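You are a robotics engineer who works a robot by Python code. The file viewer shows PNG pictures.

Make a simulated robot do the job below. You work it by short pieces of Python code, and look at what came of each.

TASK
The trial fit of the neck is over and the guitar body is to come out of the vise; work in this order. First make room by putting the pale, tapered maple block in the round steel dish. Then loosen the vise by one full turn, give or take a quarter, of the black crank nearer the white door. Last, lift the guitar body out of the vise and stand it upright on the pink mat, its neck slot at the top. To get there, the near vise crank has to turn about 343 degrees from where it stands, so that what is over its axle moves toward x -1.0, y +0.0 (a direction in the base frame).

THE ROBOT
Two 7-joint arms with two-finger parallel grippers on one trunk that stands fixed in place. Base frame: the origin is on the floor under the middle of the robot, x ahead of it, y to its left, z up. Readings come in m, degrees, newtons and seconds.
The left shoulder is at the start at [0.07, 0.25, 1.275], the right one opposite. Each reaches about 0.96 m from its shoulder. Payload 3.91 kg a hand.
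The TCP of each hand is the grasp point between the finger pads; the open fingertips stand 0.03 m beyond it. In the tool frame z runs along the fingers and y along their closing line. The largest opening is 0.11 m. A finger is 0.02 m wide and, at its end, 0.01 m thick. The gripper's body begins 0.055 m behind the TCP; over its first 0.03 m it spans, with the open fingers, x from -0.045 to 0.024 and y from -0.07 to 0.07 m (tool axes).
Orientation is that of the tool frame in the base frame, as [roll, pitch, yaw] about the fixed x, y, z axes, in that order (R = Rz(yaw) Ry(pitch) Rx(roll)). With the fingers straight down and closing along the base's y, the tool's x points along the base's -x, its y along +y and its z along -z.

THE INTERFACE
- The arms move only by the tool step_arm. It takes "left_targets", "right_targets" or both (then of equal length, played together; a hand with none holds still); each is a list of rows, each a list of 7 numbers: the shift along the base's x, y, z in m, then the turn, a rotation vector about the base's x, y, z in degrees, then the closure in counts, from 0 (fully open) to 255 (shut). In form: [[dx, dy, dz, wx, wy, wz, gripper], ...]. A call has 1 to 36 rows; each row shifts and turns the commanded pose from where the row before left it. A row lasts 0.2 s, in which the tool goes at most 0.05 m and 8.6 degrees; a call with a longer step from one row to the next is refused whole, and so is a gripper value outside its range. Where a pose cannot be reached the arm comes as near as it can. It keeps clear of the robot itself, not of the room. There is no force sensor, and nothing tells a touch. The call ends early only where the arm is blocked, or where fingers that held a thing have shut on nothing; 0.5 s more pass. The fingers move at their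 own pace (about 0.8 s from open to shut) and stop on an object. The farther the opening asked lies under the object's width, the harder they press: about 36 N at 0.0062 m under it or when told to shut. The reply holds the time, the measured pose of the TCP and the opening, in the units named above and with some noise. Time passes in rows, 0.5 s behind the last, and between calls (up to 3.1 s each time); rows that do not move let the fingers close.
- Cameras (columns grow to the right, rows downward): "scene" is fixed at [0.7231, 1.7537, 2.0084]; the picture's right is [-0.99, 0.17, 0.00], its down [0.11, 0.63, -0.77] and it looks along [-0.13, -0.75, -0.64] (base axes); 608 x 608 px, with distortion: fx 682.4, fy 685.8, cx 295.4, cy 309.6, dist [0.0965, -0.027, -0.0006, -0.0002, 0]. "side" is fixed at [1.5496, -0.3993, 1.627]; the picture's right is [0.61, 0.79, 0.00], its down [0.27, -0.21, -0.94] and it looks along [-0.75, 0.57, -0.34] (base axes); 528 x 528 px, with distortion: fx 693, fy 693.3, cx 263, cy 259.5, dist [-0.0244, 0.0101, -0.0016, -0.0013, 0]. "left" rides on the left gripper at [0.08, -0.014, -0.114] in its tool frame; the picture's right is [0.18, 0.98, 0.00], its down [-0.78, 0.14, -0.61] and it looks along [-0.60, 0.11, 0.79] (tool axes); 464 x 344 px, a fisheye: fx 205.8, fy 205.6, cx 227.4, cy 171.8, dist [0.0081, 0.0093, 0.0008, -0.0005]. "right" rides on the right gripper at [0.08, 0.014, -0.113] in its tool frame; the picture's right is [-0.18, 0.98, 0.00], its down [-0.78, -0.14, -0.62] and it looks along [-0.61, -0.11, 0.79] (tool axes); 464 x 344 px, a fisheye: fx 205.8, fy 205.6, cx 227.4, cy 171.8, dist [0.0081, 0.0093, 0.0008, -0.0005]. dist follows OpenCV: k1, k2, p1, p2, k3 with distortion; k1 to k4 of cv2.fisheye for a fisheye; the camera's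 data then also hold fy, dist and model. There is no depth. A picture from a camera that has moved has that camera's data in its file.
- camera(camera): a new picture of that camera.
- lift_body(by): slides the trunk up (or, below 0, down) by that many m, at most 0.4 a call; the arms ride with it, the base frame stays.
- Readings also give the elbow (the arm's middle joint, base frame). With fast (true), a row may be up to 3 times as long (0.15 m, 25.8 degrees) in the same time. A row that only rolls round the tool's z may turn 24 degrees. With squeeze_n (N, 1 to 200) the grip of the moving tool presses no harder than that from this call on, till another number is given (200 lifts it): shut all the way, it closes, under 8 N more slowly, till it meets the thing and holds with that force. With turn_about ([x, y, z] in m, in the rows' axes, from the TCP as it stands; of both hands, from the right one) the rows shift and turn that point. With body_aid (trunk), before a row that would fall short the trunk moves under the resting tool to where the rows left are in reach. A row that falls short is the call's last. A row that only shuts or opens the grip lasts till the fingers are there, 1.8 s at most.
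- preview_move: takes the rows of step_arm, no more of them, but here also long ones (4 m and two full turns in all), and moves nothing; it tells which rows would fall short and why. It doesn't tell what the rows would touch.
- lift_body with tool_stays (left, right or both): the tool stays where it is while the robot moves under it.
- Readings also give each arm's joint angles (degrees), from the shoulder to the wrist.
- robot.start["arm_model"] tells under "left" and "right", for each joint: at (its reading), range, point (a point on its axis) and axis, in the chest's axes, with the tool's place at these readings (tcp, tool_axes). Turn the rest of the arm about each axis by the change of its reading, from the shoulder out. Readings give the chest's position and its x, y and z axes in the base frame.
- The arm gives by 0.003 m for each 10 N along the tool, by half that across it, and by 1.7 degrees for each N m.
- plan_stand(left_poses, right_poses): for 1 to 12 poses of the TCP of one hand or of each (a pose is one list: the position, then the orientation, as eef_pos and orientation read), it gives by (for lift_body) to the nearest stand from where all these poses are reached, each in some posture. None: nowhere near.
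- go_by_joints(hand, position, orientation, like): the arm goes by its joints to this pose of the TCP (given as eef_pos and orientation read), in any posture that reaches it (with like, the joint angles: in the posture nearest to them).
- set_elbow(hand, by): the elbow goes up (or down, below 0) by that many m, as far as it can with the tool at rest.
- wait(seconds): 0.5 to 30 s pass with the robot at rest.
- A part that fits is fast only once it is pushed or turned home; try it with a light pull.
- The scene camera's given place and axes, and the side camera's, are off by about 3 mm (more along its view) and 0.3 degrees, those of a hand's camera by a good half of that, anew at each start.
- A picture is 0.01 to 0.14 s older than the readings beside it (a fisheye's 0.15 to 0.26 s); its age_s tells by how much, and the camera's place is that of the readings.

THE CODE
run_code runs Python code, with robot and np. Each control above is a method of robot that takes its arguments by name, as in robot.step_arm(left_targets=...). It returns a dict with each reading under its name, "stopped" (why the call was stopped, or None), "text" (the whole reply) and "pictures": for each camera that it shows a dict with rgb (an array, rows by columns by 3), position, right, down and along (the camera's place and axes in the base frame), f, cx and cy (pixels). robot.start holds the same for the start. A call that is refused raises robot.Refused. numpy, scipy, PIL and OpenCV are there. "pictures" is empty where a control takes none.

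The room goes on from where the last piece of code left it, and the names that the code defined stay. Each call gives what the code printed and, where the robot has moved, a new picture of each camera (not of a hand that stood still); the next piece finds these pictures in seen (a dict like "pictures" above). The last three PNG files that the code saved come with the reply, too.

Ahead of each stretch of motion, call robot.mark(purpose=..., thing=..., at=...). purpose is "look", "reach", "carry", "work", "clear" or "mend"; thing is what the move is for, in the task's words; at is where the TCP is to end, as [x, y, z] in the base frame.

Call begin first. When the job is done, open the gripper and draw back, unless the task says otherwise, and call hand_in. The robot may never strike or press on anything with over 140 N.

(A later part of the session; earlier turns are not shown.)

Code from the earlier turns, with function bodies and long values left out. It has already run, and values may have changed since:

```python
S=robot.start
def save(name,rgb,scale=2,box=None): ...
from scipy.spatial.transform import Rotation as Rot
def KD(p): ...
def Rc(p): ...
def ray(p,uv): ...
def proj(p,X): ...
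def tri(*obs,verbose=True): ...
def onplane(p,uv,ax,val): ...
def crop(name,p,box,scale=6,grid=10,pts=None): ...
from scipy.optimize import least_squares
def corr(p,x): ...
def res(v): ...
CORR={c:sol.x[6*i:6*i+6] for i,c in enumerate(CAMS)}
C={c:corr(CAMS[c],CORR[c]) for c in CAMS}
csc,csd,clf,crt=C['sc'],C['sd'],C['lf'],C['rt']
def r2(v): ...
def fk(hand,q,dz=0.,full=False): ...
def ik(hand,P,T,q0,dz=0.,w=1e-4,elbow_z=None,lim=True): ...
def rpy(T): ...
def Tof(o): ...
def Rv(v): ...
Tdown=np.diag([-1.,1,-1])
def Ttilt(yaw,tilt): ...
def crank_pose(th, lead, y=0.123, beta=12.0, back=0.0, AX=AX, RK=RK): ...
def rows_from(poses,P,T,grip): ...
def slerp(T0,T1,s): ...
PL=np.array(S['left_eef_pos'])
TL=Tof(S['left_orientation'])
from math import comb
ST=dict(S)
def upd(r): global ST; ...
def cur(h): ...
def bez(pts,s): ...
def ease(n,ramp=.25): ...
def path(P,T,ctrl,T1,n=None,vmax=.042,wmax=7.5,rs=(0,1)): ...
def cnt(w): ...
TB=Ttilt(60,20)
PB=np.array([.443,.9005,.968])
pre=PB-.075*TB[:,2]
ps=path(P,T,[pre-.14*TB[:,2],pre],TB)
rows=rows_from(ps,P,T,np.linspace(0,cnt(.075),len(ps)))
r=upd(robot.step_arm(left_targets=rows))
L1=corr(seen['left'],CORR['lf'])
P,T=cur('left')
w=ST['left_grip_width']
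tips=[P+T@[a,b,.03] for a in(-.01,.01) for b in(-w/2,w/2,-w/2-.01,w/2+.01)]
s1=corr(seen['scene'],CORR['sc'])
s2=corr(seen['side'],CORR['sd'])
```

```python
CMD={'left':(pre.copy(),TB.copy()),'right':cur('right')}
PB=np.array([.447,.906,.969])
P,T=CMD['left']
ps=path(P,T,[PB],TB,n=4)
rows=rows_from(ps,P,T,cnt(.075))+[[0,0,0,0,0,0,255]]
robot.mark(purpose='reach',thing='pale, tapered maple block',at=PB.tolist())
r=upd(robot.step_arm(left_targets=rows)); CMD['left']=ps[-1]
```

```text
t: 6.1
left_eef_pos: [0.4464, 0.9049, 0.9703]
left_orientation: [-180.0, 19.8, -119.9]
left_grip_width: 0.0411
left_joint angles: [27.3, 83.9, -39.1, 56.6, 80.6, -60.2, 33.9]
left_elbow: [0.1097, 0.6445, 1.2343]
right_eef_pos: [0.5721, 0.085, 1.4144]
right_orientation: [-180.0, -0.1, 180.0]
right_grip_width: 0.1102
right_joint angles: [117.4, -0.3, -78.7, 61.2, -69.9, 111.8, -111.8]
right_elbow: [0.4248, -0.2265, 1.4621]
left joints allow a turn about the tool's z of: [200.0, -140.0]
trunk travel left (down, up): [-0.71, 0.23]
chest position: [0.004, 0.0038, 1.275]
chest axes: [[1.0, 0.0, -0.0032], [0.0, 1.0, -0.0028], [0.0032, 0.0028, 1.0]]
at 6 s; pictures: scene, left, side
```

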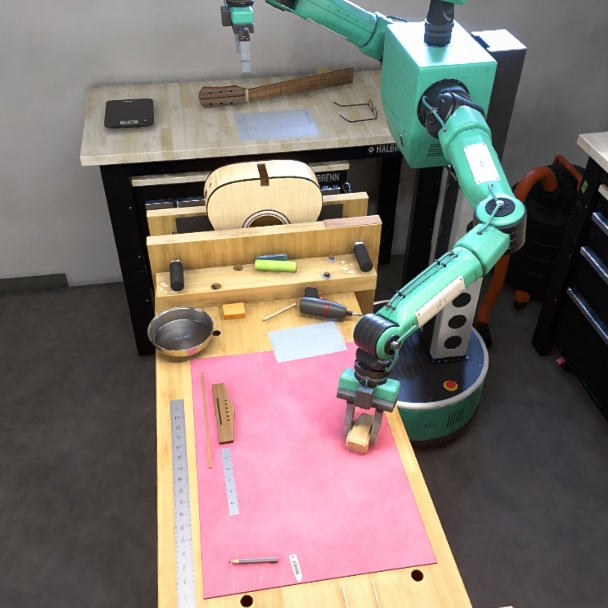

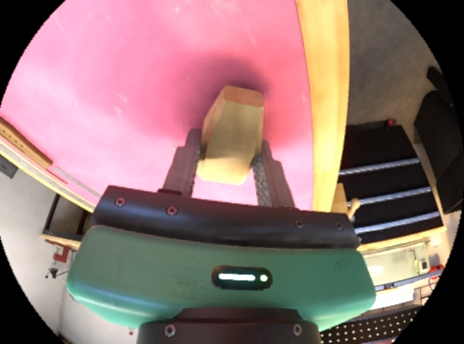

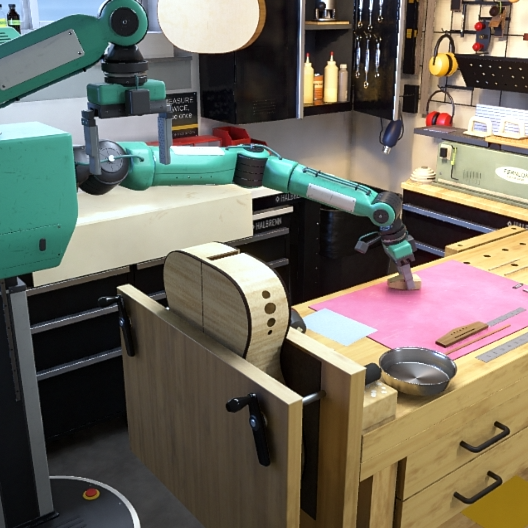

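```python
P,T=CMD['left']; TD=Ttilt(25,20); PD=np.array([.785,.559,1.02])
ps=path(P,T,[P+[0,0,.14],PD+[-.02,.02,.09],PD],TD,rs=(.06,.92))
rows=rows_from(ps,P,T,255)
print(len(rows),np.round([p for p,t in ps],3)); pv=robot.preview_move(left_targets=rows)['text'];print(pv)
if pv.startswith('every row'):
    robot.mark(purpose='carry',thing='pale, tapered maple block',at=[.785,.559,.973])
    r=upd(robot.step_arm(left_targets=rows)); CMD['left']=ps[-1]
```

```text
16 [[0.447 0.906 0.977]
 [0.452 0.9   0.999]
 [0.468 0.884 1.025]
 [0.493 0.859 1.046]
 [0.52  0.831 1.06 ]
 [0.548 0.802 1.07 ]
 [0.577 0.772 1.077]
 [0.606 0.743 1.081]
 [0.635 0.713 1.082]
 [0.664 0.683 1.081]
 [0.693 0.653 1.077]
 [0.722 0.623 1.07 ]
 [0.75  0.595 1.059]
 [0.771 0.573 1.044]
 [0.783 0.561 1.027]
 [0.785 0.559 1.02 ]]
every row is in reach
t: 9.8
left_eef_pos: [0.7844, 0.5564, 1.0227]
left_orientation: [-180.0, 19.9, -155.1]
left_grip_width: 0.0409
left_joint angles: [64.7, 41.8, -43.4, 51.5, 48.8, -80.9, 24.3]
left_elbow: [0.3552, 0.5077, 1.1528]
right_eef_pos: [0.5721, 0.0852, 1.4145]
right_orientation: [-180.0, -0.1, 180.0]
right_grip_width: 0.1102
right_joint angles: [117.6, -0.4, -78.6, 61.3, -69.8, 111.9, -111.6]
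right_elbow: [0.4217, -0.2295, 1.463]
left joints allow a turn about the tool's z of: [200.0, -180.0]
trunk travel left (down, up): [-0.71, 0.23]
chest position: [0.0055, 0.0021, 1.2758]
chest axes: [[1.0, 0.0, -0.0046], [0.0, 1.0, -0.002], [0.0046, 0.002, 1.0]]
at 10 s; pictures: scene, left, side
```

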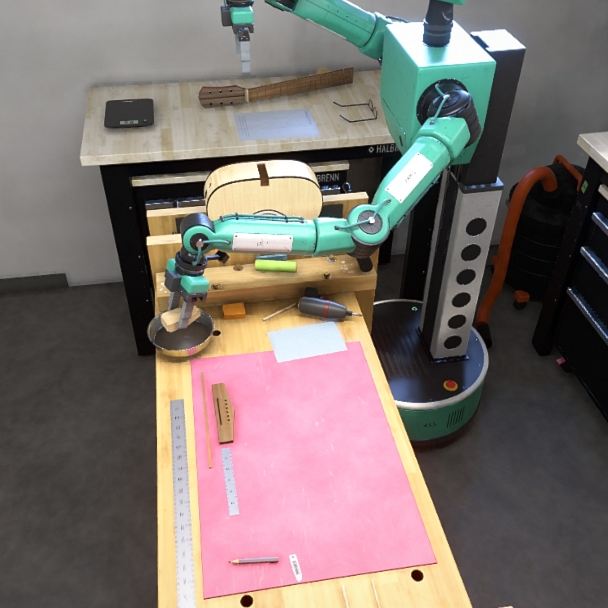

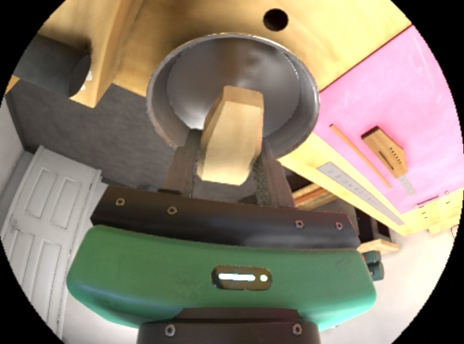

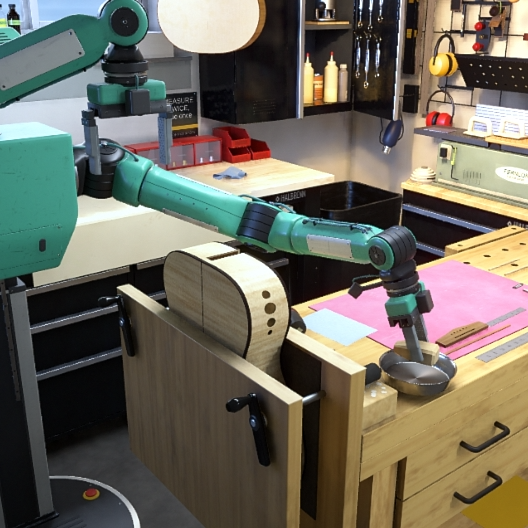

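```python
L2=corr(seen['left'],CORR['lf'])
print('door foot',onplane(L2,(40,147),2,0),onplane(L2,(100,171),2,0))
fl={'sd':[(395,363),(410,361.8),(425,363),(437,367),(447,376)],'sc':[(153.3,336),(160,325.5),(175,319.3),(190,318.5),(205,323)],'rt':[(385,110),(381,123),(372,131),(384,103)]}
def r3(v): return [np.hypot(*(onplane(C[c],uv,2,v[2])[:2]-v[:2]))-v[3] for c in fl for uv in fl[c]]+[(v[0]-.7855)*2,(v[1]-.5585)*2]
s=least_squares(r3,[.785,.558,.935,.06]);print(s.x,np.round(s.fun,4))
a=np.linspace(0,2*np.pi,36,endpoint=False)
circ=lambda x,y,z,r:np.c_[x+r*np.cos(a),y+r*np.sin(a),z+0*a]
crop('a.png',L2,(130,0,340,200),5,pts=proj(L2,np.r_[circ(*s.x),circ(.785,.5585,.9706,.0746)]))
crop('b.png',csd,(370,335,470,405),11,pts=proj(csd,np.r_[circ(*s.x),circ(.785,.5585,.9706,.0746),[[.7855,.5585,z] for z in(.93,.935,.94)]]))
crop('c.png',csc,(135,295,225,370),11,pts=proj(csc,np.r_[circ(*s.x),circ(.785,.5585,.9706,.0746),[[.7855,.5585,z] for z in(.93,.935,.94)]]))
```

```text
door foot [ 3.17383191 -0.68513566  0.        ] [3.1553107  0.20496163 0.        ]
[0.78499646 0.55680507 0.94142489 0.0659138 ] [ 0.0004 -0.0015  0.0013  0.0016 -0.0018 -0.      0.0024 -0.     -0.0006
  0.0025 -0.003  -0.0033  0.0007  0.0012 -0.001  -0.0034]
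at 10 s; pictures: a.png, b.png, c.png
```

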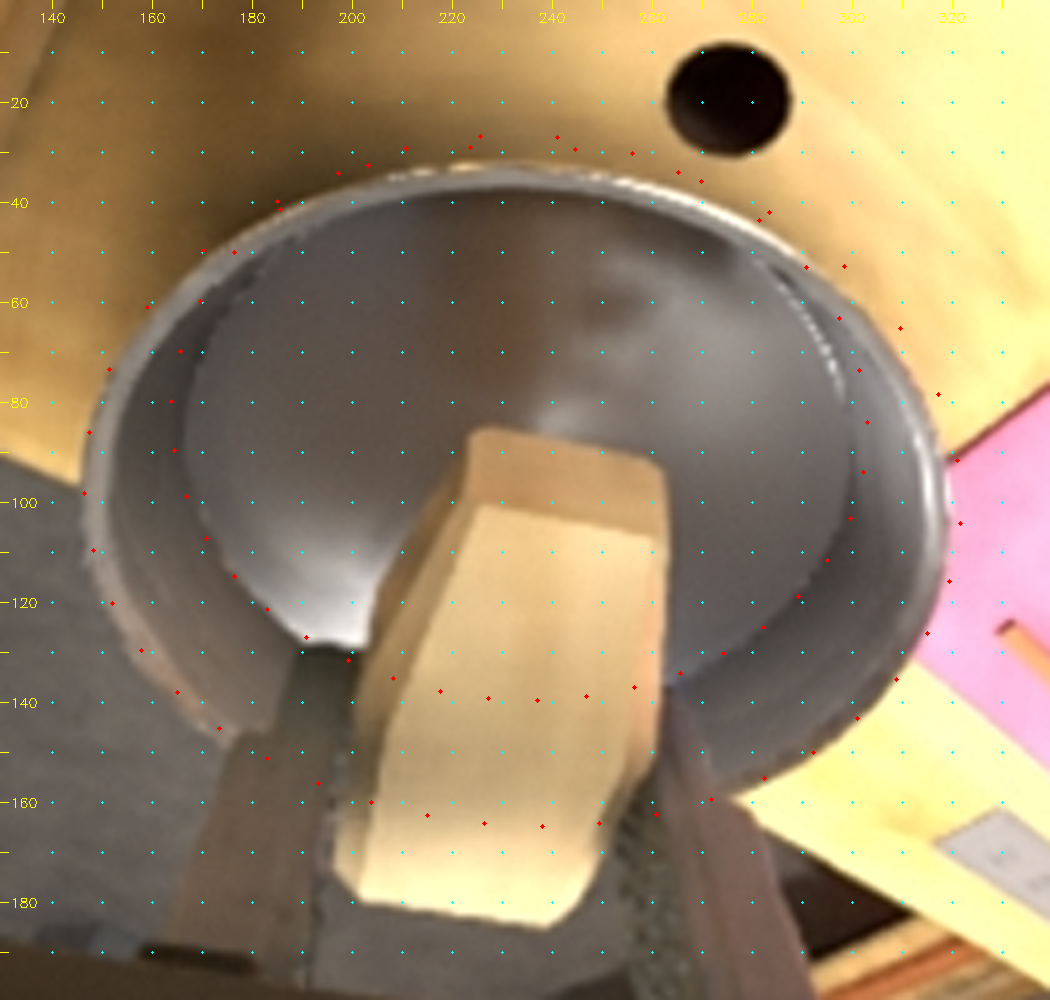

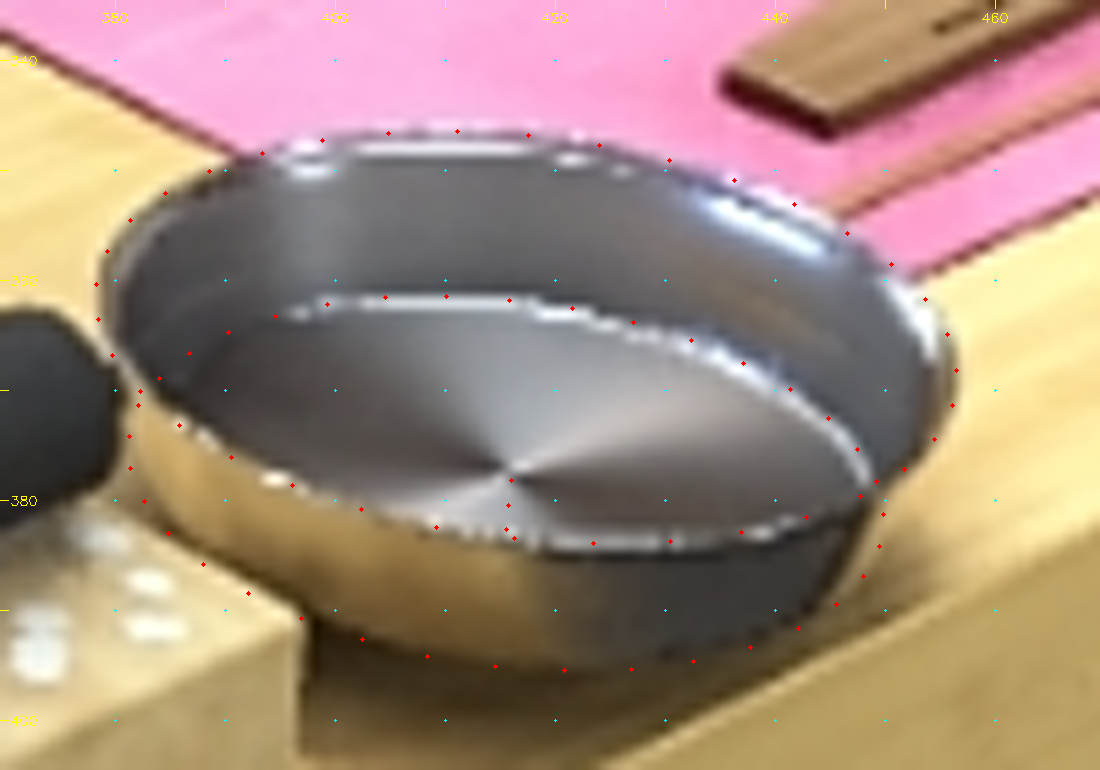

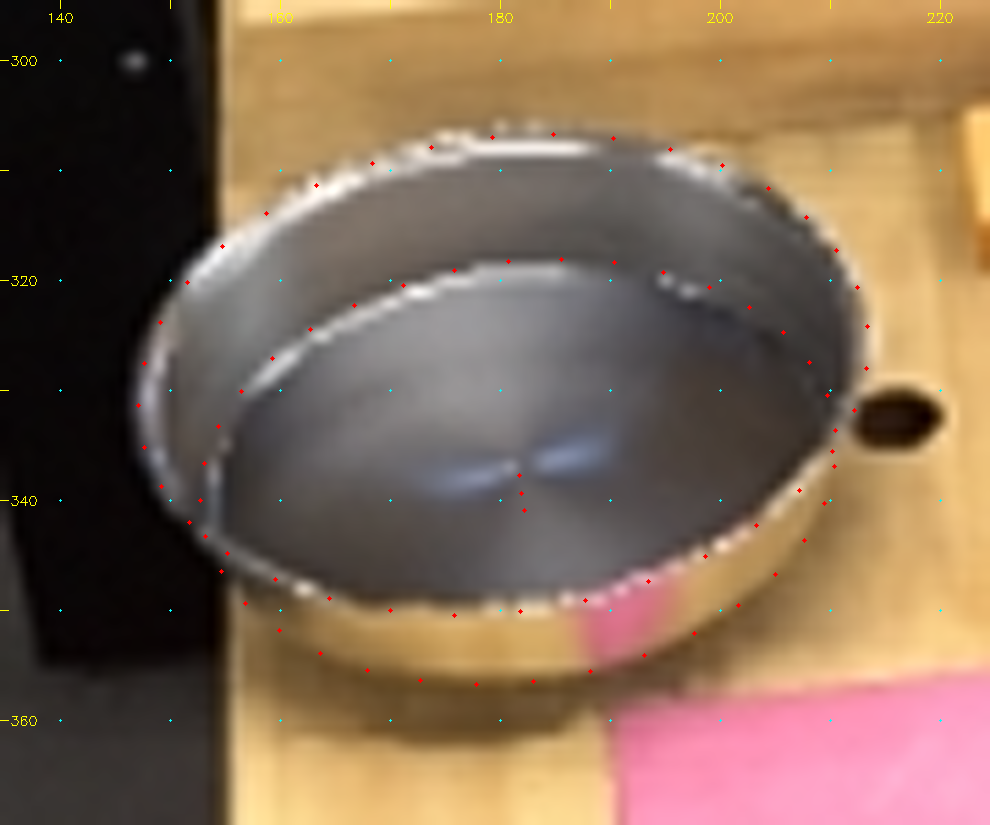

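```python
P,T=CMD['left']; PD2=np.array([.788,.561,.978])
ps=path(P,T,[PD2],TD,n=4)
robot.mark(purpose='carry',thing='pale, tapered maple block',at=PD2.tolist())
rows=rows_from(ps,P,T,255)+[[0,0,0,0,0,0,255],[0,0,0,0,0,0,cnt(.064)]]
r=upd(robot.step_arm(left_targets=rows)); CMD['left']=ps[-1]
```

```text
t: 11.4
left_eef_pos: [0.7866, 0.5599, 0.9801]
left_orientation: [-179.9, 19.8, -155.1]
left_grip_width: 0.0639
left_joint angles: [62.2, 40.3, -43.2, 48.2, 48.2, -76.6, 23.2]
left_elbow: [0.3549, 0.4974, 1.1417]
right_eef_pos: [0.5722, 0.085, 1.4143]
right_orientation: [-180.0, -0.1, 180.0]
right_grip_width: 0.1102
right_joint angles: [117.5, -0.4, -78.6, 61.3, -69.8, 111.9, -111.6]
right_elbow: [0.4238, -0.2279, 1.4624]
left joints allow a turn about the tool's z of: [200.0, -160.0]
trunk travel left (down, up): [-0.71, 0.23]
chest position: [0.0055, 0.0019, 1.2758]
chest axes: [[1.0, 0.0, -0.0045], [0.0, 1.0, -0.0019], [0.0045, 0.0019, 1.0]]
at 11 s; pictures: scene, left, side
```

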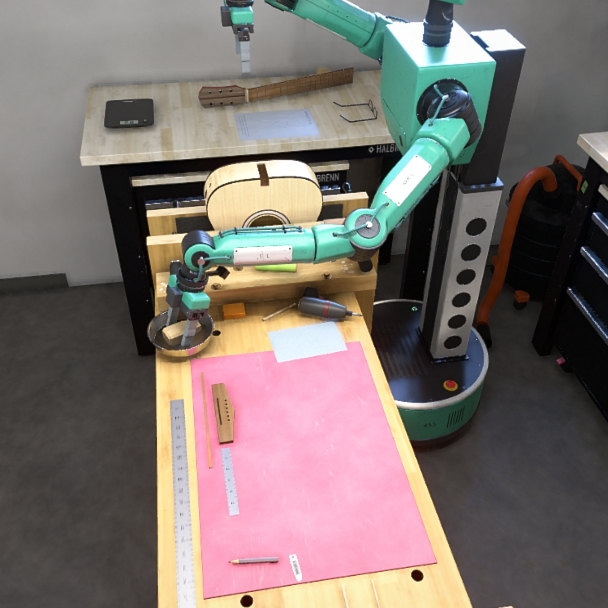

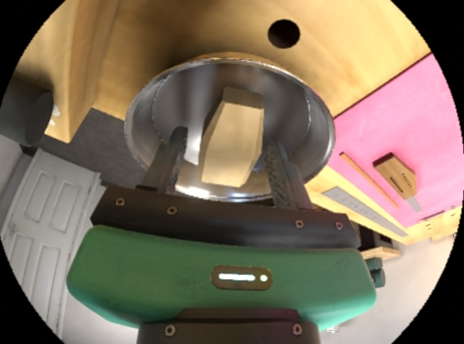

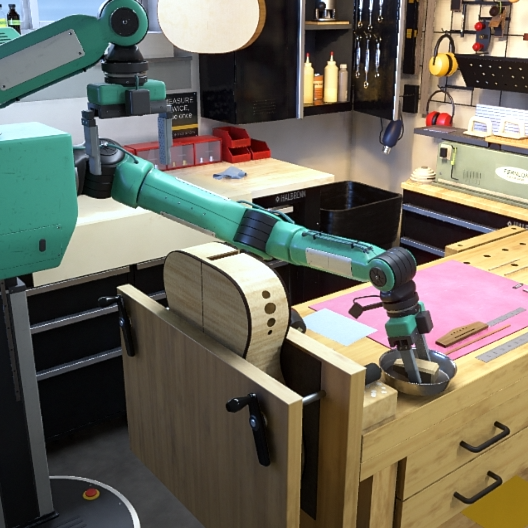

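```python
DZ=-.19
q=np.array([75,0,-60,35,-50,60,160.])
for th in range(17,361,49):
    q,e=ik('right',*crank_pose(th,90,beta=11),q,DZ,lim=False,elbow_z=1.0);print(th,np.round(q),round(e,4))
Pp,Tp=crank_pose(17,95,beta=11,back=.07)
qg,e=ik('right',Pp,Tp,[75,0,-60,35,-50,60,160.],DZ,lim=False,elbow_z=1.0);print('pre',Pp,np.round(qg),e)
q0=np.array(ST['right_joint angles']); PR,TR=CMD['right']; off=PR-fk('right',q0)[0]
N=36; e_=ease(N,.12)
psR=[]
for s in e_:
    p,t=fk('right',q0+(qg-q0)*s); psR.append((p+off*(1-s),t))
rowsR=np.array(rows_from(psR,PR,TR,0))
print(np.round(np.linalg.norm(rowsR[:,3:6],axis=1),1))
for (p,t) in psR[::3]: print(np.round(p,3),np.round(t[:,2],2))
for zz in(1.345,):
  for seed in([120,50,-60,80,60,-100,20],[150,40,-100,90,60,-90,20]):
    ql,e=ik('left',np.array([.552,.265,zz]),Tdown,seed,0);print(np.round(ql),e,fk('left',ql,0,True)[2][3])
```

```text
17 [ 76.   2. -68.  37. -14.  61. 159.] 0.0
66 [ 77.   3. -70.  38. -19.  67. 113.] 0.0
115 [ 77.   3. -71.  38. -28.  67.  68.] 0.0
164 [ 77.   2. -70.  37. -35.  61.  23.] 0.0
213 [ 77.   1. -69.  35. -36.  53. -26.] 0.0
262 [ 76.   1. -67.  34. -29.  49. -79.] 0.0
311 [  76.    1.  -67.   35.  -19.   51. -134.] 0.0
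360 [  77.    2.  -68.   37.  -14.   58. -185.] 0.0
pre [0.7781968  0.0542861  1.02352313] [ 77.  10. -73.  42.  -7.  64. 152.] 4.251441293386385e-05
[ 1.5  4.6  7.   8.6  9.   9.1  9.2  9.3  9.3  9.4  9.5  9.6  9.6  9.7
  9.8  9.8  9.9  9.9 10.  10.1 10.1 10.2 10.2 10.2 10.3 10.3 10.4 10.4
 10.4 10.4 10.5 10.5 10.   8.3  5.5  1.9]
[0.573 0.085 1.413] [-0.01  0.01 -1.  ]
[0.58  0.092 1.396] [-0.1   0.11 -0.99]
[0.589 0.1   1.377] [-0.22  0.25 -0.94]
[0.599 0.108 1.36 ] [-0.32  0.38 -0.87]
[0.612 0.113 1.346] [-0.4   0.51 -0.76]
[0.626 0.117 1.333] [-0.45  0.63 -0.64]
[0.645 0.117 1.32 ] [-0.47  0.73 -0.49]
[0.666 0.113 1.306] [-0.46  0.82 -0.34]
[0.69  0.106 1.291] [-0.41  0.89 -0.19]
[0.717 0.095 1.271] [-0.32  0.95 -0.05]
[0.745 0.079 1.248] [-0.21  0.97  0.07]
[0.772 0.06  1.221] [-0.09  0.98  0.16]
[ 109.   46.  -77.   96.  107. -115.   55.] 1.9759271499395345e-05 [0.34425182 0.52590829 1.37325185]
[ 129.   46. -105.   96.  118. -101.   49.] 1.627577417603451e-05 [0.30036853 0.52498146 1.45454544]
at 11 s; pictures: none, as the robot has not moved
```

```python
LEAD=84.;BETA=11.
Pp,Tp=crank_pose(17,LEAD,beta=BETA,back=.07)
qg,e=ik('right',Pp,Tp,[75,0,-60,35,-50,60,160.],DZ,lim=False,elbow_z=1.0);print('pre',Pp,np.round(qg),e)
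N=27; e_=ease(N,.18); PRend=Pp-[0,0,DZ]
psR=[(bez([PR,(PR+PRend)/2+[0,0.0,0.0],PRend],s),fk('right',q0+(qg-q0)*s)[1]) for s in e_]
psR[-1]=(PRend,Tp)
rowsR=rows_from(psR,PR,TR,np.linspace(0,cnt(.055),N))
P,T=CMD['left']; PG=np.array([.552,.2645,1.155]); PLend=PG-[0,0,DZ]
psL=path(P,T,[P+[-.035,-.015,.19],[.64,.42,1.35],PLend],Tdown,n=N,rs=(.15,1))
rowsL=rows_from(psL,P,T,np.interp(np.arange(N),[7,18],[cnt(.064),0]))
q=q0.copy();ql=np.array(ST['left_joint angles'])
for i in range(N):
    q,e=ik('right',*psR[i],q);ql,el=ik('left',*psL[i],ql)
    if i%2==0: print(i,np.round(q),round(e,3),'|',np.round(psL[i][0],3),np.round(ql),round(el,3),round(np.linalg.norm(rowsR[i][3:6]),1))
print(robot.preview_move(left_targets=rowsL,right_targets=rowsR)['text'])
```

```text
pre [0.7781968  0.0542861  1.02352313] [ 77.  10. -73.  42.  -7.  64. 163.] 3.8702505702883055e-05
0 [ 117.   -1.  -79.   60.  -70.  111. -111.] 0.0 | [0.787 0.561 0.981] [ 63.  39. -43.  46.  48. -76.  22.] 0.0 2.0
2 [115.   0. -79.  58. -67. 109. -98.] 0.0 | [0.783 0.558 1.003] [ 63.  41. -43.  49.  48. -78.  23.] 0.0 9.3
4 [112.   1. -79.  55. -61. 106. -77.] 0.0 | [0.773 0.552 1.043] [ 64.  43. -43.  55.  49. -83.  26.] 0.0 13.1
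6 [109.   3. -80.  52. -55. 103. -55.] 0.0 | [0.759 0.539 1.089] [ 66.  45. -42.  61.  51. -90.  26.] 0.0 13.5
8 [106.   4. -81.  49. -48. 100. -33.] 0.0 | [0.741 0.523 1.135] [ 69.  46. -42.  65.  53. -98.  26.] 0.0 13.8
10 [103.   5. -82.  46. -41.  97. -11.] 0.0 | [0.722 0.502 1.178] [  72.   47.  -41.   69.   55. -105.   26.] 0.0 14.0
12 [100.   5. -83.  43. -34.  94.  12.] 0.0 | [0.7   0.478 1.218] [  75.   46.  -41.   74.   58. -112.   27.] 0.0 14.3
14 [ 97.   6. -84.  41. -27.  91.  35.] 0.0 | [0.677 0.449 1.254] [  81.   48.  -47.   77.   67. -115.   31.] 0.0 14.5
16 [ 94.   7. -85.  39. -19.  87.  58.] 0.0 | [0.652 0.417 1.286] [  90.   51.  -59.   81.   78. -115.   36.] 0.0 14.7
18 [ 91.   8. -87.  39. -12.  83.  82.] 0.0 | [0.626 0.381 1.312] [  99.   51.  -68.   85.   88. -115.   41.] 0.0 14.9
20 [ 88.   9. -88.  39.  -4.  78. 106.] 0.0 | [0.599 0.342 1.332] [ 105.   50.  -74.   89.   96. -115.   46.] 0.0 15.0
22 [ 85.  10. -90.  40.   3.  72. 129.] 0.0 | [0.575 0.303 1.342] [ 108.   49.  -77.   92.  103. -115.   50.] 0.0 15.0
24 [ 83.  11. -91.  41.  10.  66. 148.] 0.0 | [0.558 0.275 1.345] [ 109.   47.  -77.   95.  106. -115.   54.] 0.0 11.0
26 [ 83.  11. -91.  42.  12.  64. 156.] 0.0 | [0.552 0.264 1.345] [ 109.   46.  -77.   96.  107. -115.   55.] 0.0 2.4
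every row is in reach
at 11 s; pictures: scene, side
```

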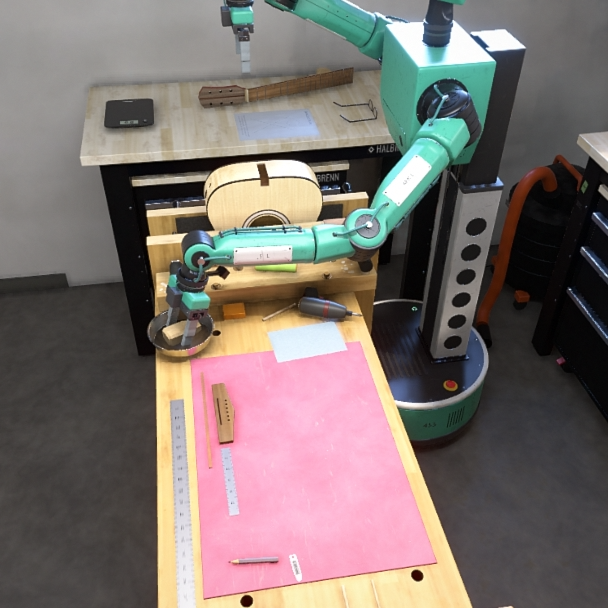

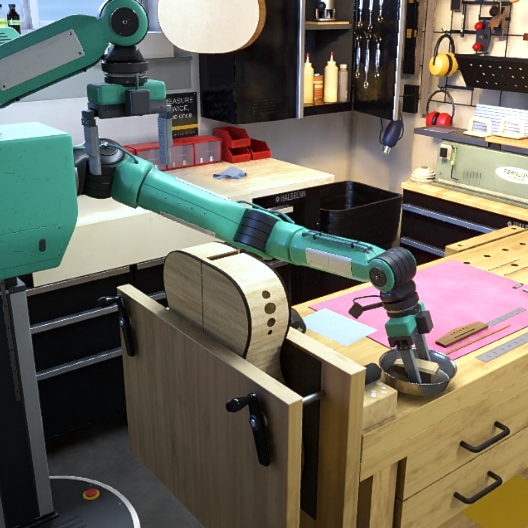

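```python
robot.mark(purpose='reach',thing='black crank nearer the white door (right hand); guitar body (left hand)',at=crank_pose(17,LEAD,beta=BETA)[0].tolist())
r=upd(robot.step_arm(left_targets=rowsL,right_targets=rowsR,fast=True)); CMD['left']=psL[-1];CMD['right']=psR[-1]
print(r['stopped'],PRend,rpy(Tp))
```

```text
t: 18.3
left_eef_pos: [0.5509, 0.2631, 1.3468]
left_orientation: [179.8, -0.2, -179.9]
left_grip_width: 0.1102
left_joint angles: [122.3, 46.9, -94.5, 96.3, 114.3, -106.4, 52.1]
left_elbow: [0.3128, 0.5306, 1.4263]
right_eef_pos: [0.7769, 0.052, 1.2147]
right_orientation: [79.5, 10.9, -178.7]
right_grip_width: 0.0546
right_joint angles: [87.8, 11.8, -104.3, 44.9, 26.8, 64.4, 150.1]
right_elbow: [0.4646, -0.315, 1.2538]
left joints allow a turn about the tool's z of: [220.0, -140.0]
right joints allow a turn about the tool's z of: [30.0, -350.0]
trunk travel left (down, up): [-0.71, 0.23]
chest position: [0.0046, 0.0003, 1.2764]
chest axes: [[1.0, 0.0, -0.0045], [0.0, 1.0, -0.0008], [0.0045, 0.0008, 1.0]]
None [0.7781968  0.0542861  1.21352313] [  79.28319683   11.10721657 -178.83534275]
at 18 s; pictures: scene, right, left, side
```

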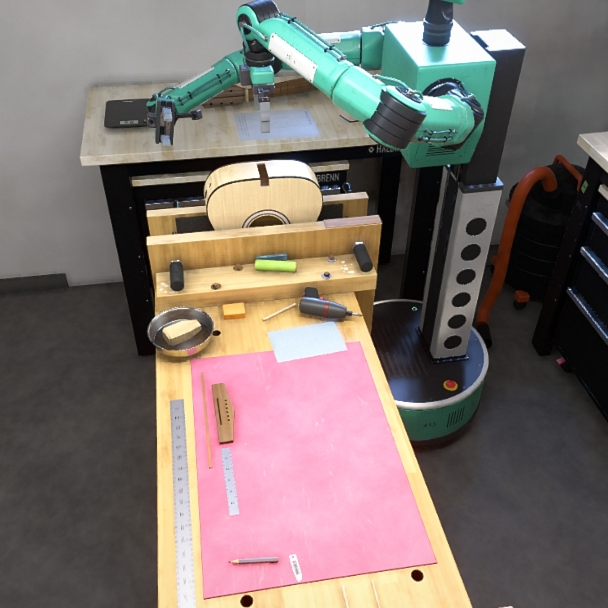

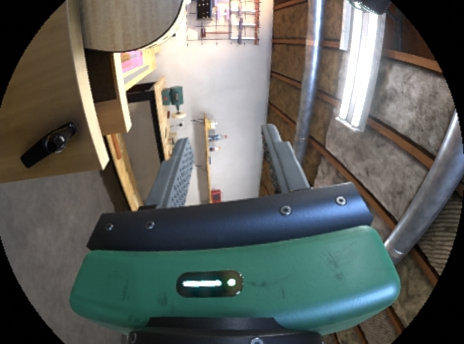

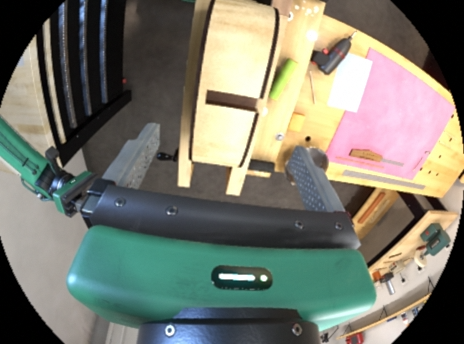

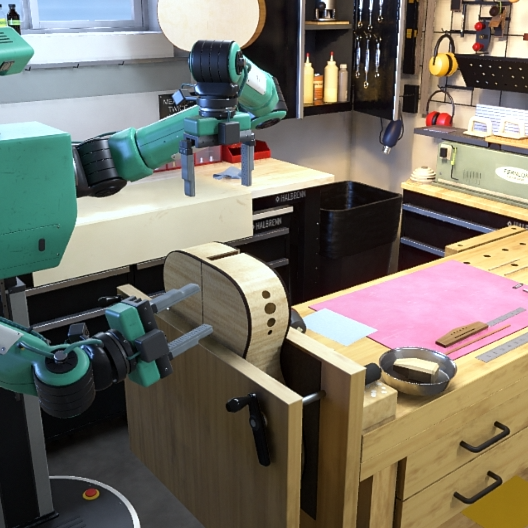

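```python
L3=corr(seen['left'],CORR['lf']);R3=corr(seen['right'],CORR['rt'])
crop('a.png',L3,(140,0,310,200),6)
crop('b.png',R3,(5,95,135,195),9)
print('chest');tri((csc,(418,68.5)),(csd,(70.5,133)));tri((csc,(411,168)),(csd,(60,265)))
for uv in[(207,90),(206,103),(197,96),(264,100),(262,113),(191,150),(251,155),(207,30),(278,40)]: print(uv,onplane(L3,uv,2,1.195))
```

```text
chest
[0.1498 0.1613 1.3727] [[0.2, -0.7], [0.3, 0.7]]
[0.1192 0.1183 1.0794] [[-0.0, 0.0], [-0.0, -0.0]]
(207, 90) [0.54670981 0.23460325 1.195     ]
(206, 103) [0.56511605 0.23579893 1.195     ]
(197, 96) [0.55696753 0.22255908 1.195     ]
(264, 100) [0.54650564 0.31162384 1.195     ]
(262, 113) [0.56563381 0.31373058 1.195     ]
(191, 150) [0.6434084  0.22243904 1.195     ]
(251, 155) [0.63652107 0.3151052  1.195     ]
(207, 30) [0.4689268  0.22296577 1.195     ]
(278, 40) [0.46367229 0.30956033 1.195     ]
at 18 s; pictures: a.png, b.png
```

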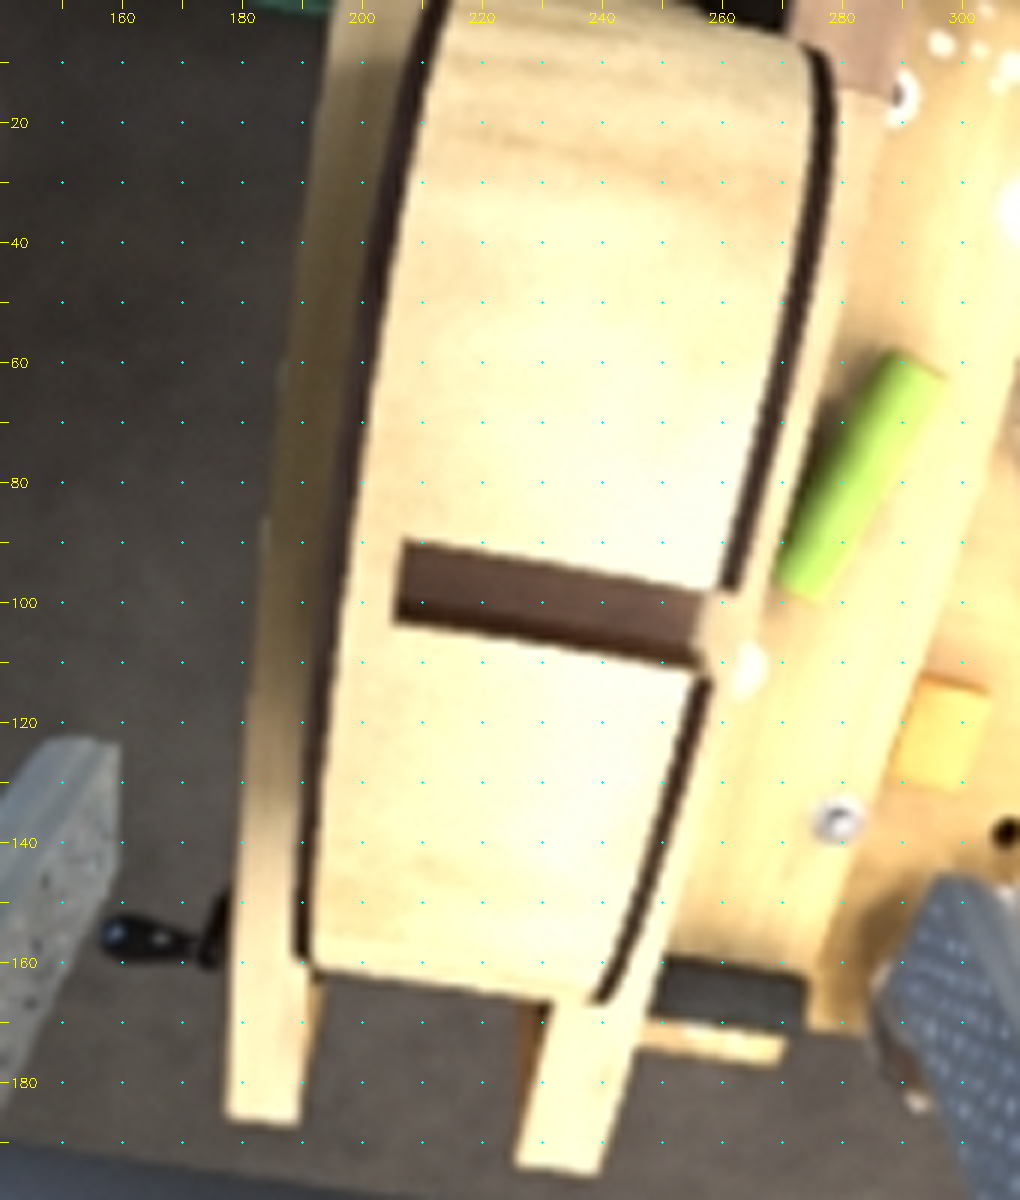

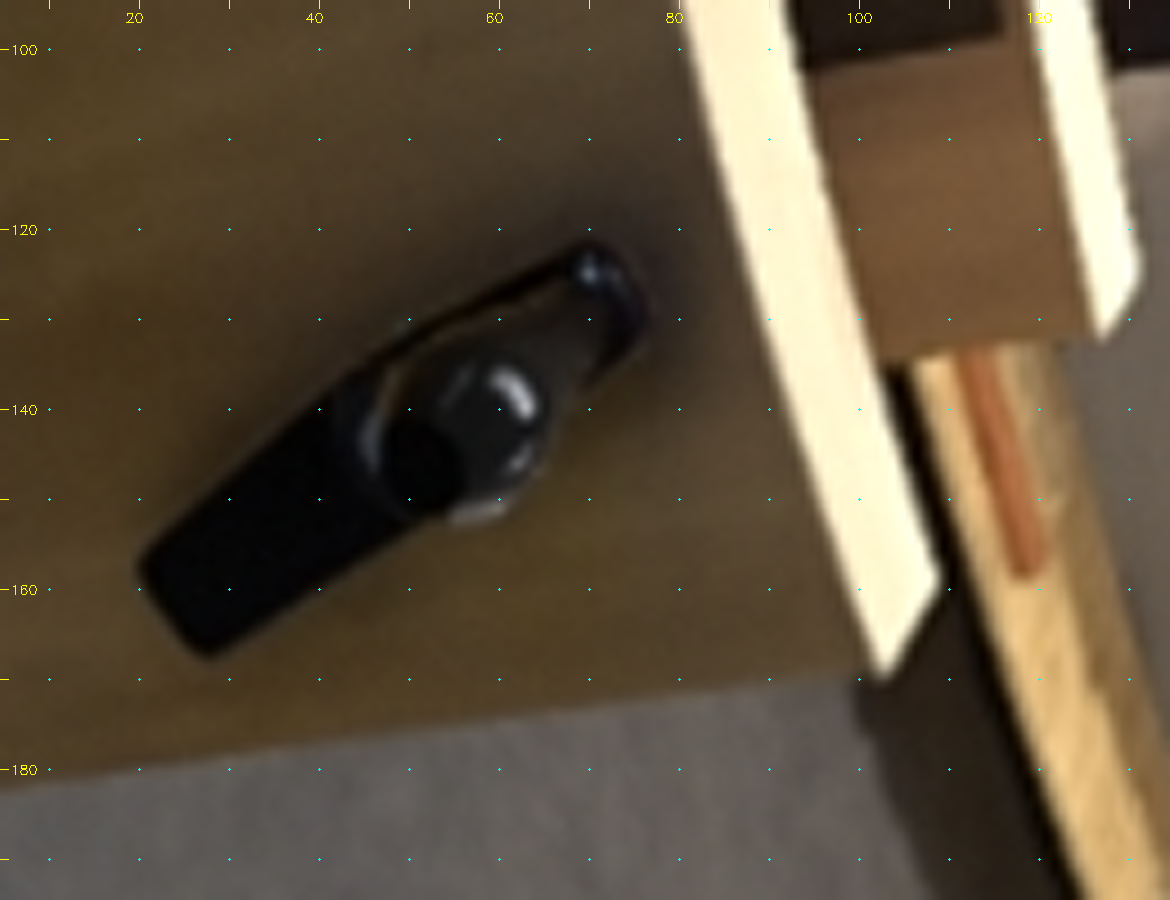

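```python
print('ball');tri((csd,(233,404.7)),(R3,(56,142.7)),(L3,(161,156)),(crt,(256.5,139.3)))
print('corner');tri((csd,(288.5,404.2)),(R3,(102.5,170)),(L3,(177.3,186)),(csc,(146.2,209.6)))
robot.mark(purpose='reach',thing='black crank nearer the white door (right hand); guitar body (left hand)',at=crank_pose(17,LEAD,beta=BETA)[0].tolist())
r=upd(robot.lift_body(by=DZ))
for h in CMD: CMD[h]=(CMD[h][0]+[0,0,DZ],CMD[h][1])
```

```text
ball
[0.775  0.1296 1.0362] [[-0.6, 1.6], [0.9, -1.5], [-0.8, -0.4], [1.0, 0.5]]
corner
[0.8498 0.1805 1.0566] [[-0.6, 0.6], [1.6, -0.5], [-0.1, -0.7], [-0.5, 0.2]]
t: 21.2
left_eef_pos: [0.5517, 0.2635, 1.1589]
left_orientation: [179.8, -0.2, -179.9]
left_grip_width: 0.1102
left_joint angles: [122.8, 46.8, -95.0, 96.1, 114.6, -106.3, 51.9]
left_elbow: [0.3149, 0.5255, 1.2383]
right_eef_pos: [0.7763, 0.0525, 1.0247]
right_orientation: [79.5, 11.0, -178.7]
right_grip_width: 0.0546
right_joint angles: [88.1, 11.6, -104.6, 44.6, 27.2, 64.6, 150.2]
right_elbow: [0.4629, -0.3116, 1.0669]
trunk travel left (down, up): [-0.52, 0.42]
chest position: [0.0061, 0.0007, 1.0847]
chest axes: [[1.0, 0.0, -0.0043], [0.0, 1.0, -0.0008], [0.0043, 0.0008, 1.0]]
at 21 s; pictures: scene, right, left, side
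```

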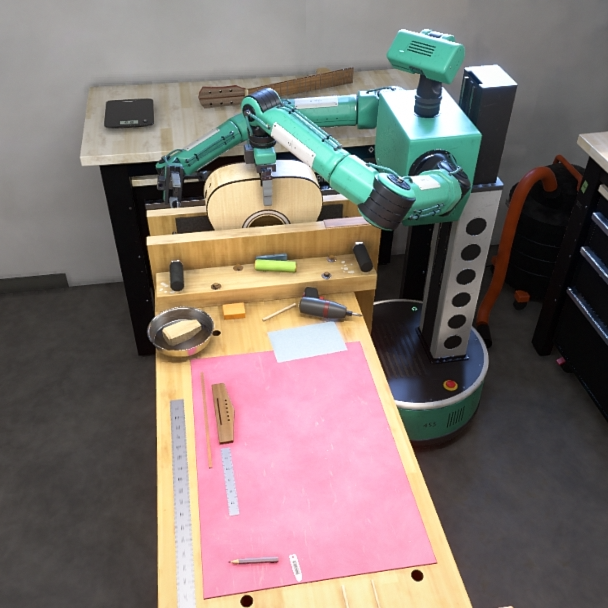

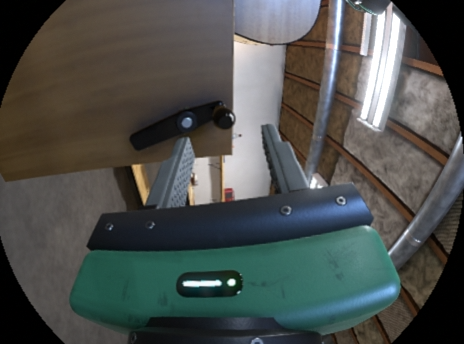

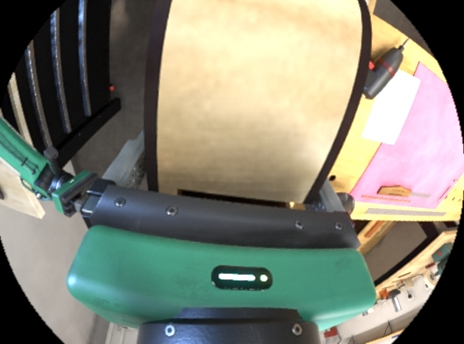

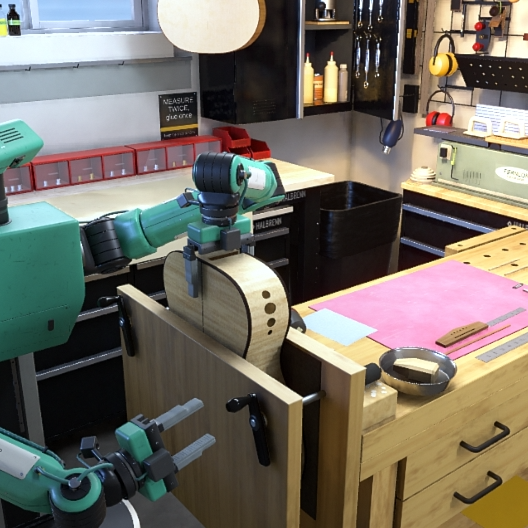

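```python
R4=corr(seen['right'],CORR['rt']);L4=corr(seen['left'],CORR['lf']);D4=corr(seen['side'],CORR['sd']);S4=corr(seen['scene'],CORR['sc'])
g=lambda p,k=.55:(255*(p['rgb']/255.)**k).astype(np.uint8)
crop('a.png',g(R4),(120,85,250,165),10,pts=proj(R4,[[.786,.161,.998],[.775,.1296,1.0362],[.8486,.1808,1.0567]]))
P,T=cur('right');w=ST['right_grip_width']
tips=[P+T@[a,b,.03] for a in(-.01,.01) for b in(-w/2,w/2)]
crop('b.png',g(D4),(165,380,285,475),10,pts=proj(D4,tips))
print('hub');tri((csd,(253,422.5)),(R4,(186.5,122.5)))
print('ball');tri((csd,(233,404.7)),(R3,(56,142.7)),(L3,(161,156)),(R4,(224,118.5)))
for uv in[(143,120),(349,130),(147,180),(327,180)]: print(onplane(L4,uv,2,1.1945))
```

```text
hub
[0.7861 0.1616 0.9973] [[0.2, 1.1], [1.2, -1.0]]
ball
[0.7753 0.1311 1.0356] [[0.2, 1.7], [1.3, -1.8], [-0.2, -0.3], [1.2, 0.6]]
[0.5084522 0.2183692 1.1945   ]
[0.49599137 0.30797397 1.1945    ]
[0.54154001 0.2185278  1.1945    ]
[0.52564523 0.31025771 1.1945    ]
at 21 s; pictures: a.png, b.png
```

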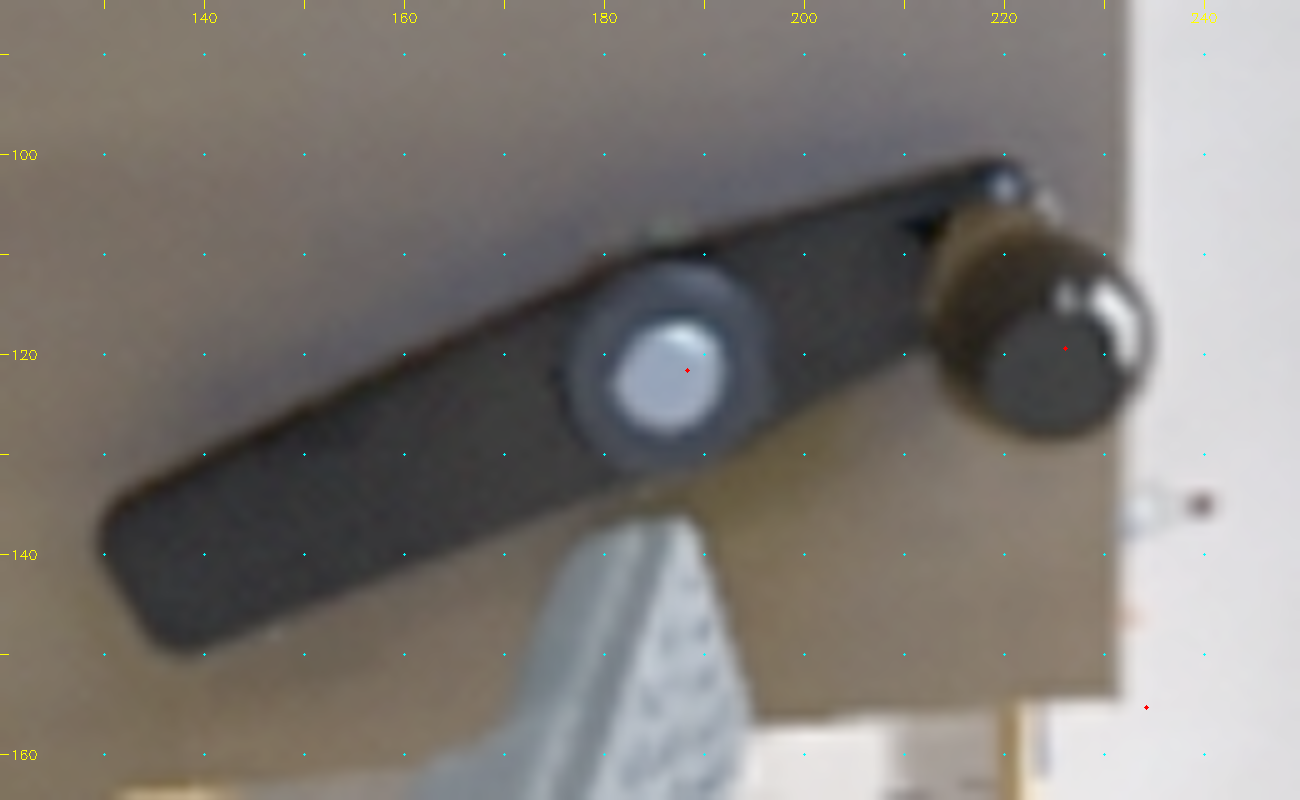

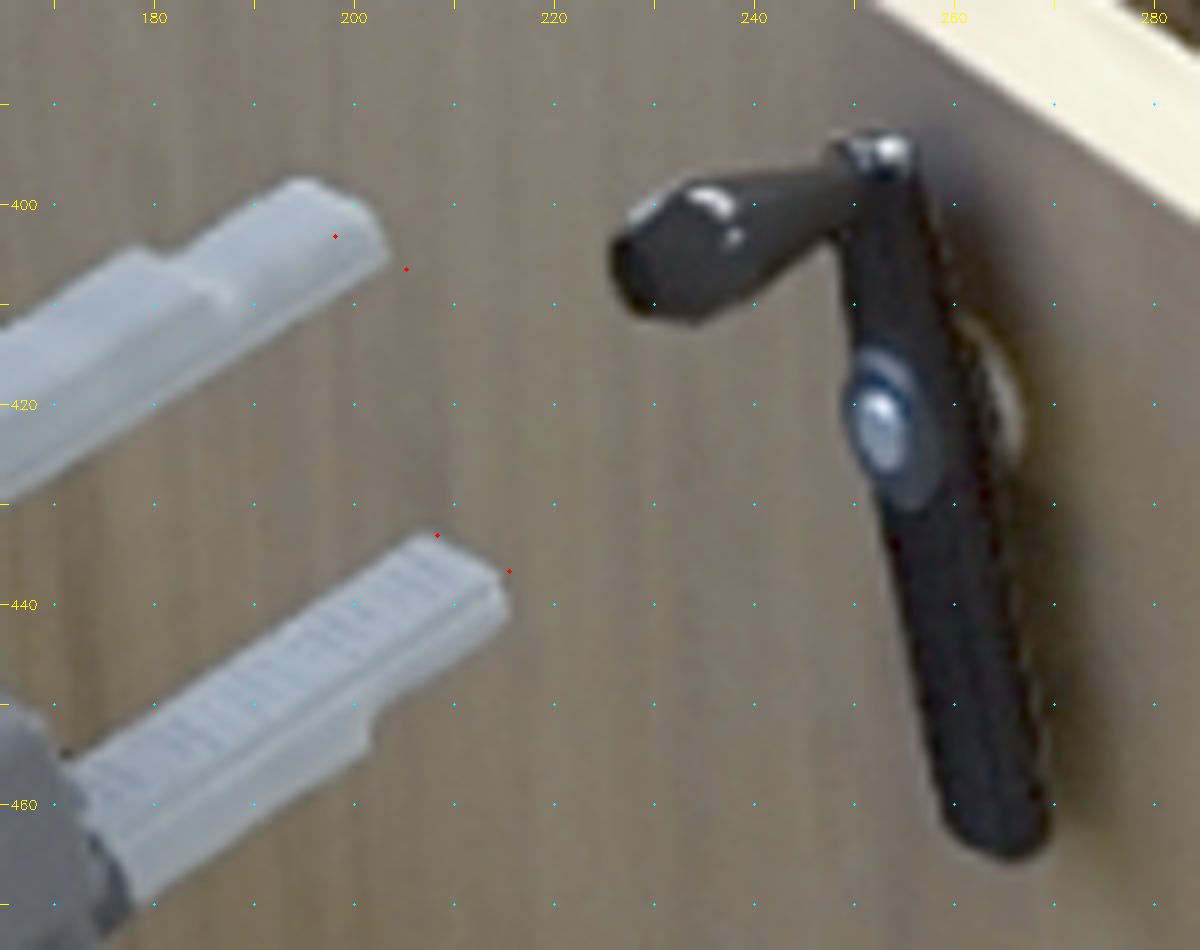

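```python
print(onplane(R4,(186.6,121.8),1,.1615),onplane(R4,(225,122),1,.1215),onplane(R4,(224,118.3),1,.131))
AX=np.array([.787,0,.9963]);RK=.040
def cpose(th,lead=LEAD,y=.119,beta=BETA,back=0.,dy=0.):
    Rth=Rv([0,-th,0]);T0=np.array([[0,0,1.],[1,0,0],[0,1,0]]).T
    T=Rth@Rv([beta,0,0])@T0@Rv([0,0,-lead])
    return AX+Rth@np.array([0,y+dy,RK-(.131-y)*np.tan(np.radians(beta))])-back*T[:,2],T
P,T=CMD['right']
chk=[cpose(17)]+[cpose(17+k*11.5,dy=-.003*k/30) for k in range(1,31)]
print(robot.preview_move(right_targets=rows_from(chk,P,T,cnt(.055)))['text'])
for ld in(76,):
    chk=[cpose(17,ld)]+[cpose(17+k*11.7,ld,dy=-.003*k/30) for k in range(1,31)]
    print(ld,robot.preview_move(right_targets=rows_from(chk,P,T,cnt(.055)))['text'])
```

```text
[0.78634726 0.1615     0.99602282] [0.77463255 0.1215     1.03379653] [0.7742701  0.131      1.03440106]
every row is in reach
76 every row is in reach
at 21 s; pictures: scene, side
```

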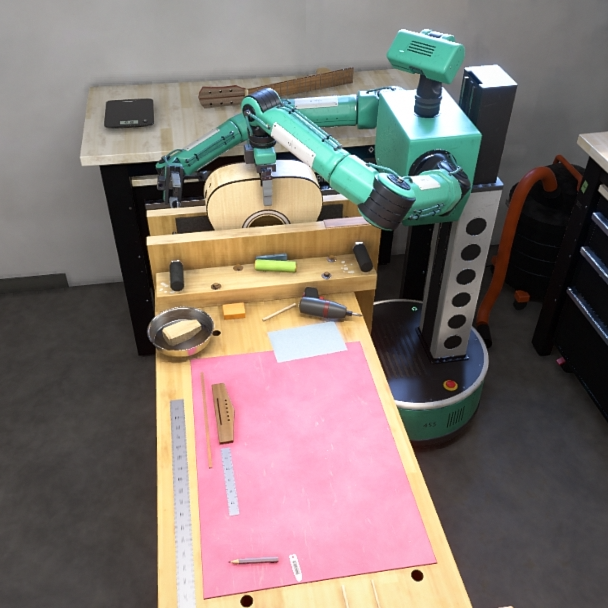

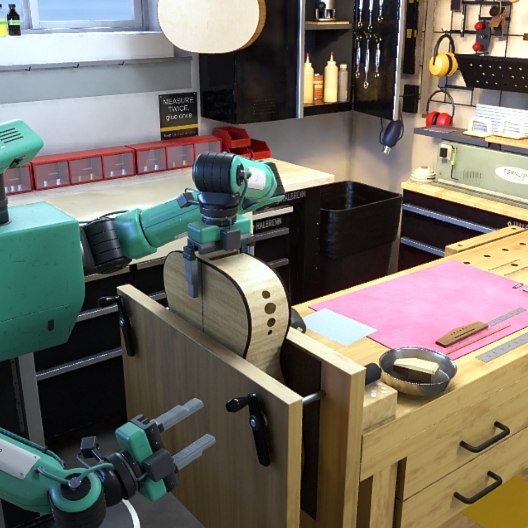

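```python
LEAD=76.
P,T=CMD['right']; Pg,Tg=cpose(17,LEAD)
ps=path(P,T,[Pg],Tg,n=5)
rowsR=rows_from(ps,P,T,np.linspace(cnt(.055),cnt(.042),5))+[[0,0,0,0,0,0,cnt(.042)],[0,0,0,0,0,0,255]]
dl=np.array([.0005,.0008,-.006])
rowsL=[[*(dl/5),0,0,0,0]]*5+[[0,0,0,0,0,0,0],[0,0,0,0,0,0,255]]
robot.mark(purpose='reach',thing='black crank nearer the white door (right hand); guitar body (left hand)',at=Pg.tolist())
r=upd(robot.step_arm(left_targets=rowsL,right_targets=rowsR)); CMD['right']=ps[-1]; CMD['left']=(CMD['left'][0]+dl,CMD['left'][1])
print(Pg,rpy(Tg))
```

```text
t: 23.3
left_eef_pos: [0.5514, 0.2658, 1.1515]
left_orientation: [179.8, -0.3, -179.9]
left_grip_width: 0.0918
left_joint angles: [122.2, 47.2, -95.1, 96.6, 114.2, -105.8, 51.9]
left_elbow: [0.3138, 0.5304, 1.238]
right_eef_pos: [0.7726, 0.1167, 1.033]
right_orientation: [79.2, 3.2, -177.5]
right_grip_width: 0.0226
right_joint angles: [88.2, 4.8, -104.2, 40.6, 28.4, 61.5, 158.1]
right_elbow: [0.4669, -0.2639, 1.0676]
left joints allow a turn about the tool's z of: [220.0, -140.0]
right joints allow a turn about the tool's z of: [20.0, -350.0]
trunk travel left (down, up): [-0.52, 0.42]
chest position: [0.0037, 0.002, 1.0854]
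chest axes: [[1.0, 0.0001, -0.0043], [-0.0001, 1.0, -0.0014], [0.0043, 0.0014, 1.0]]
[0.77598711 0.119      1.03232155] [  79.46918052    3.24390192 -177.34998743]
at 23 s; pictures: scene, right, left, side
```

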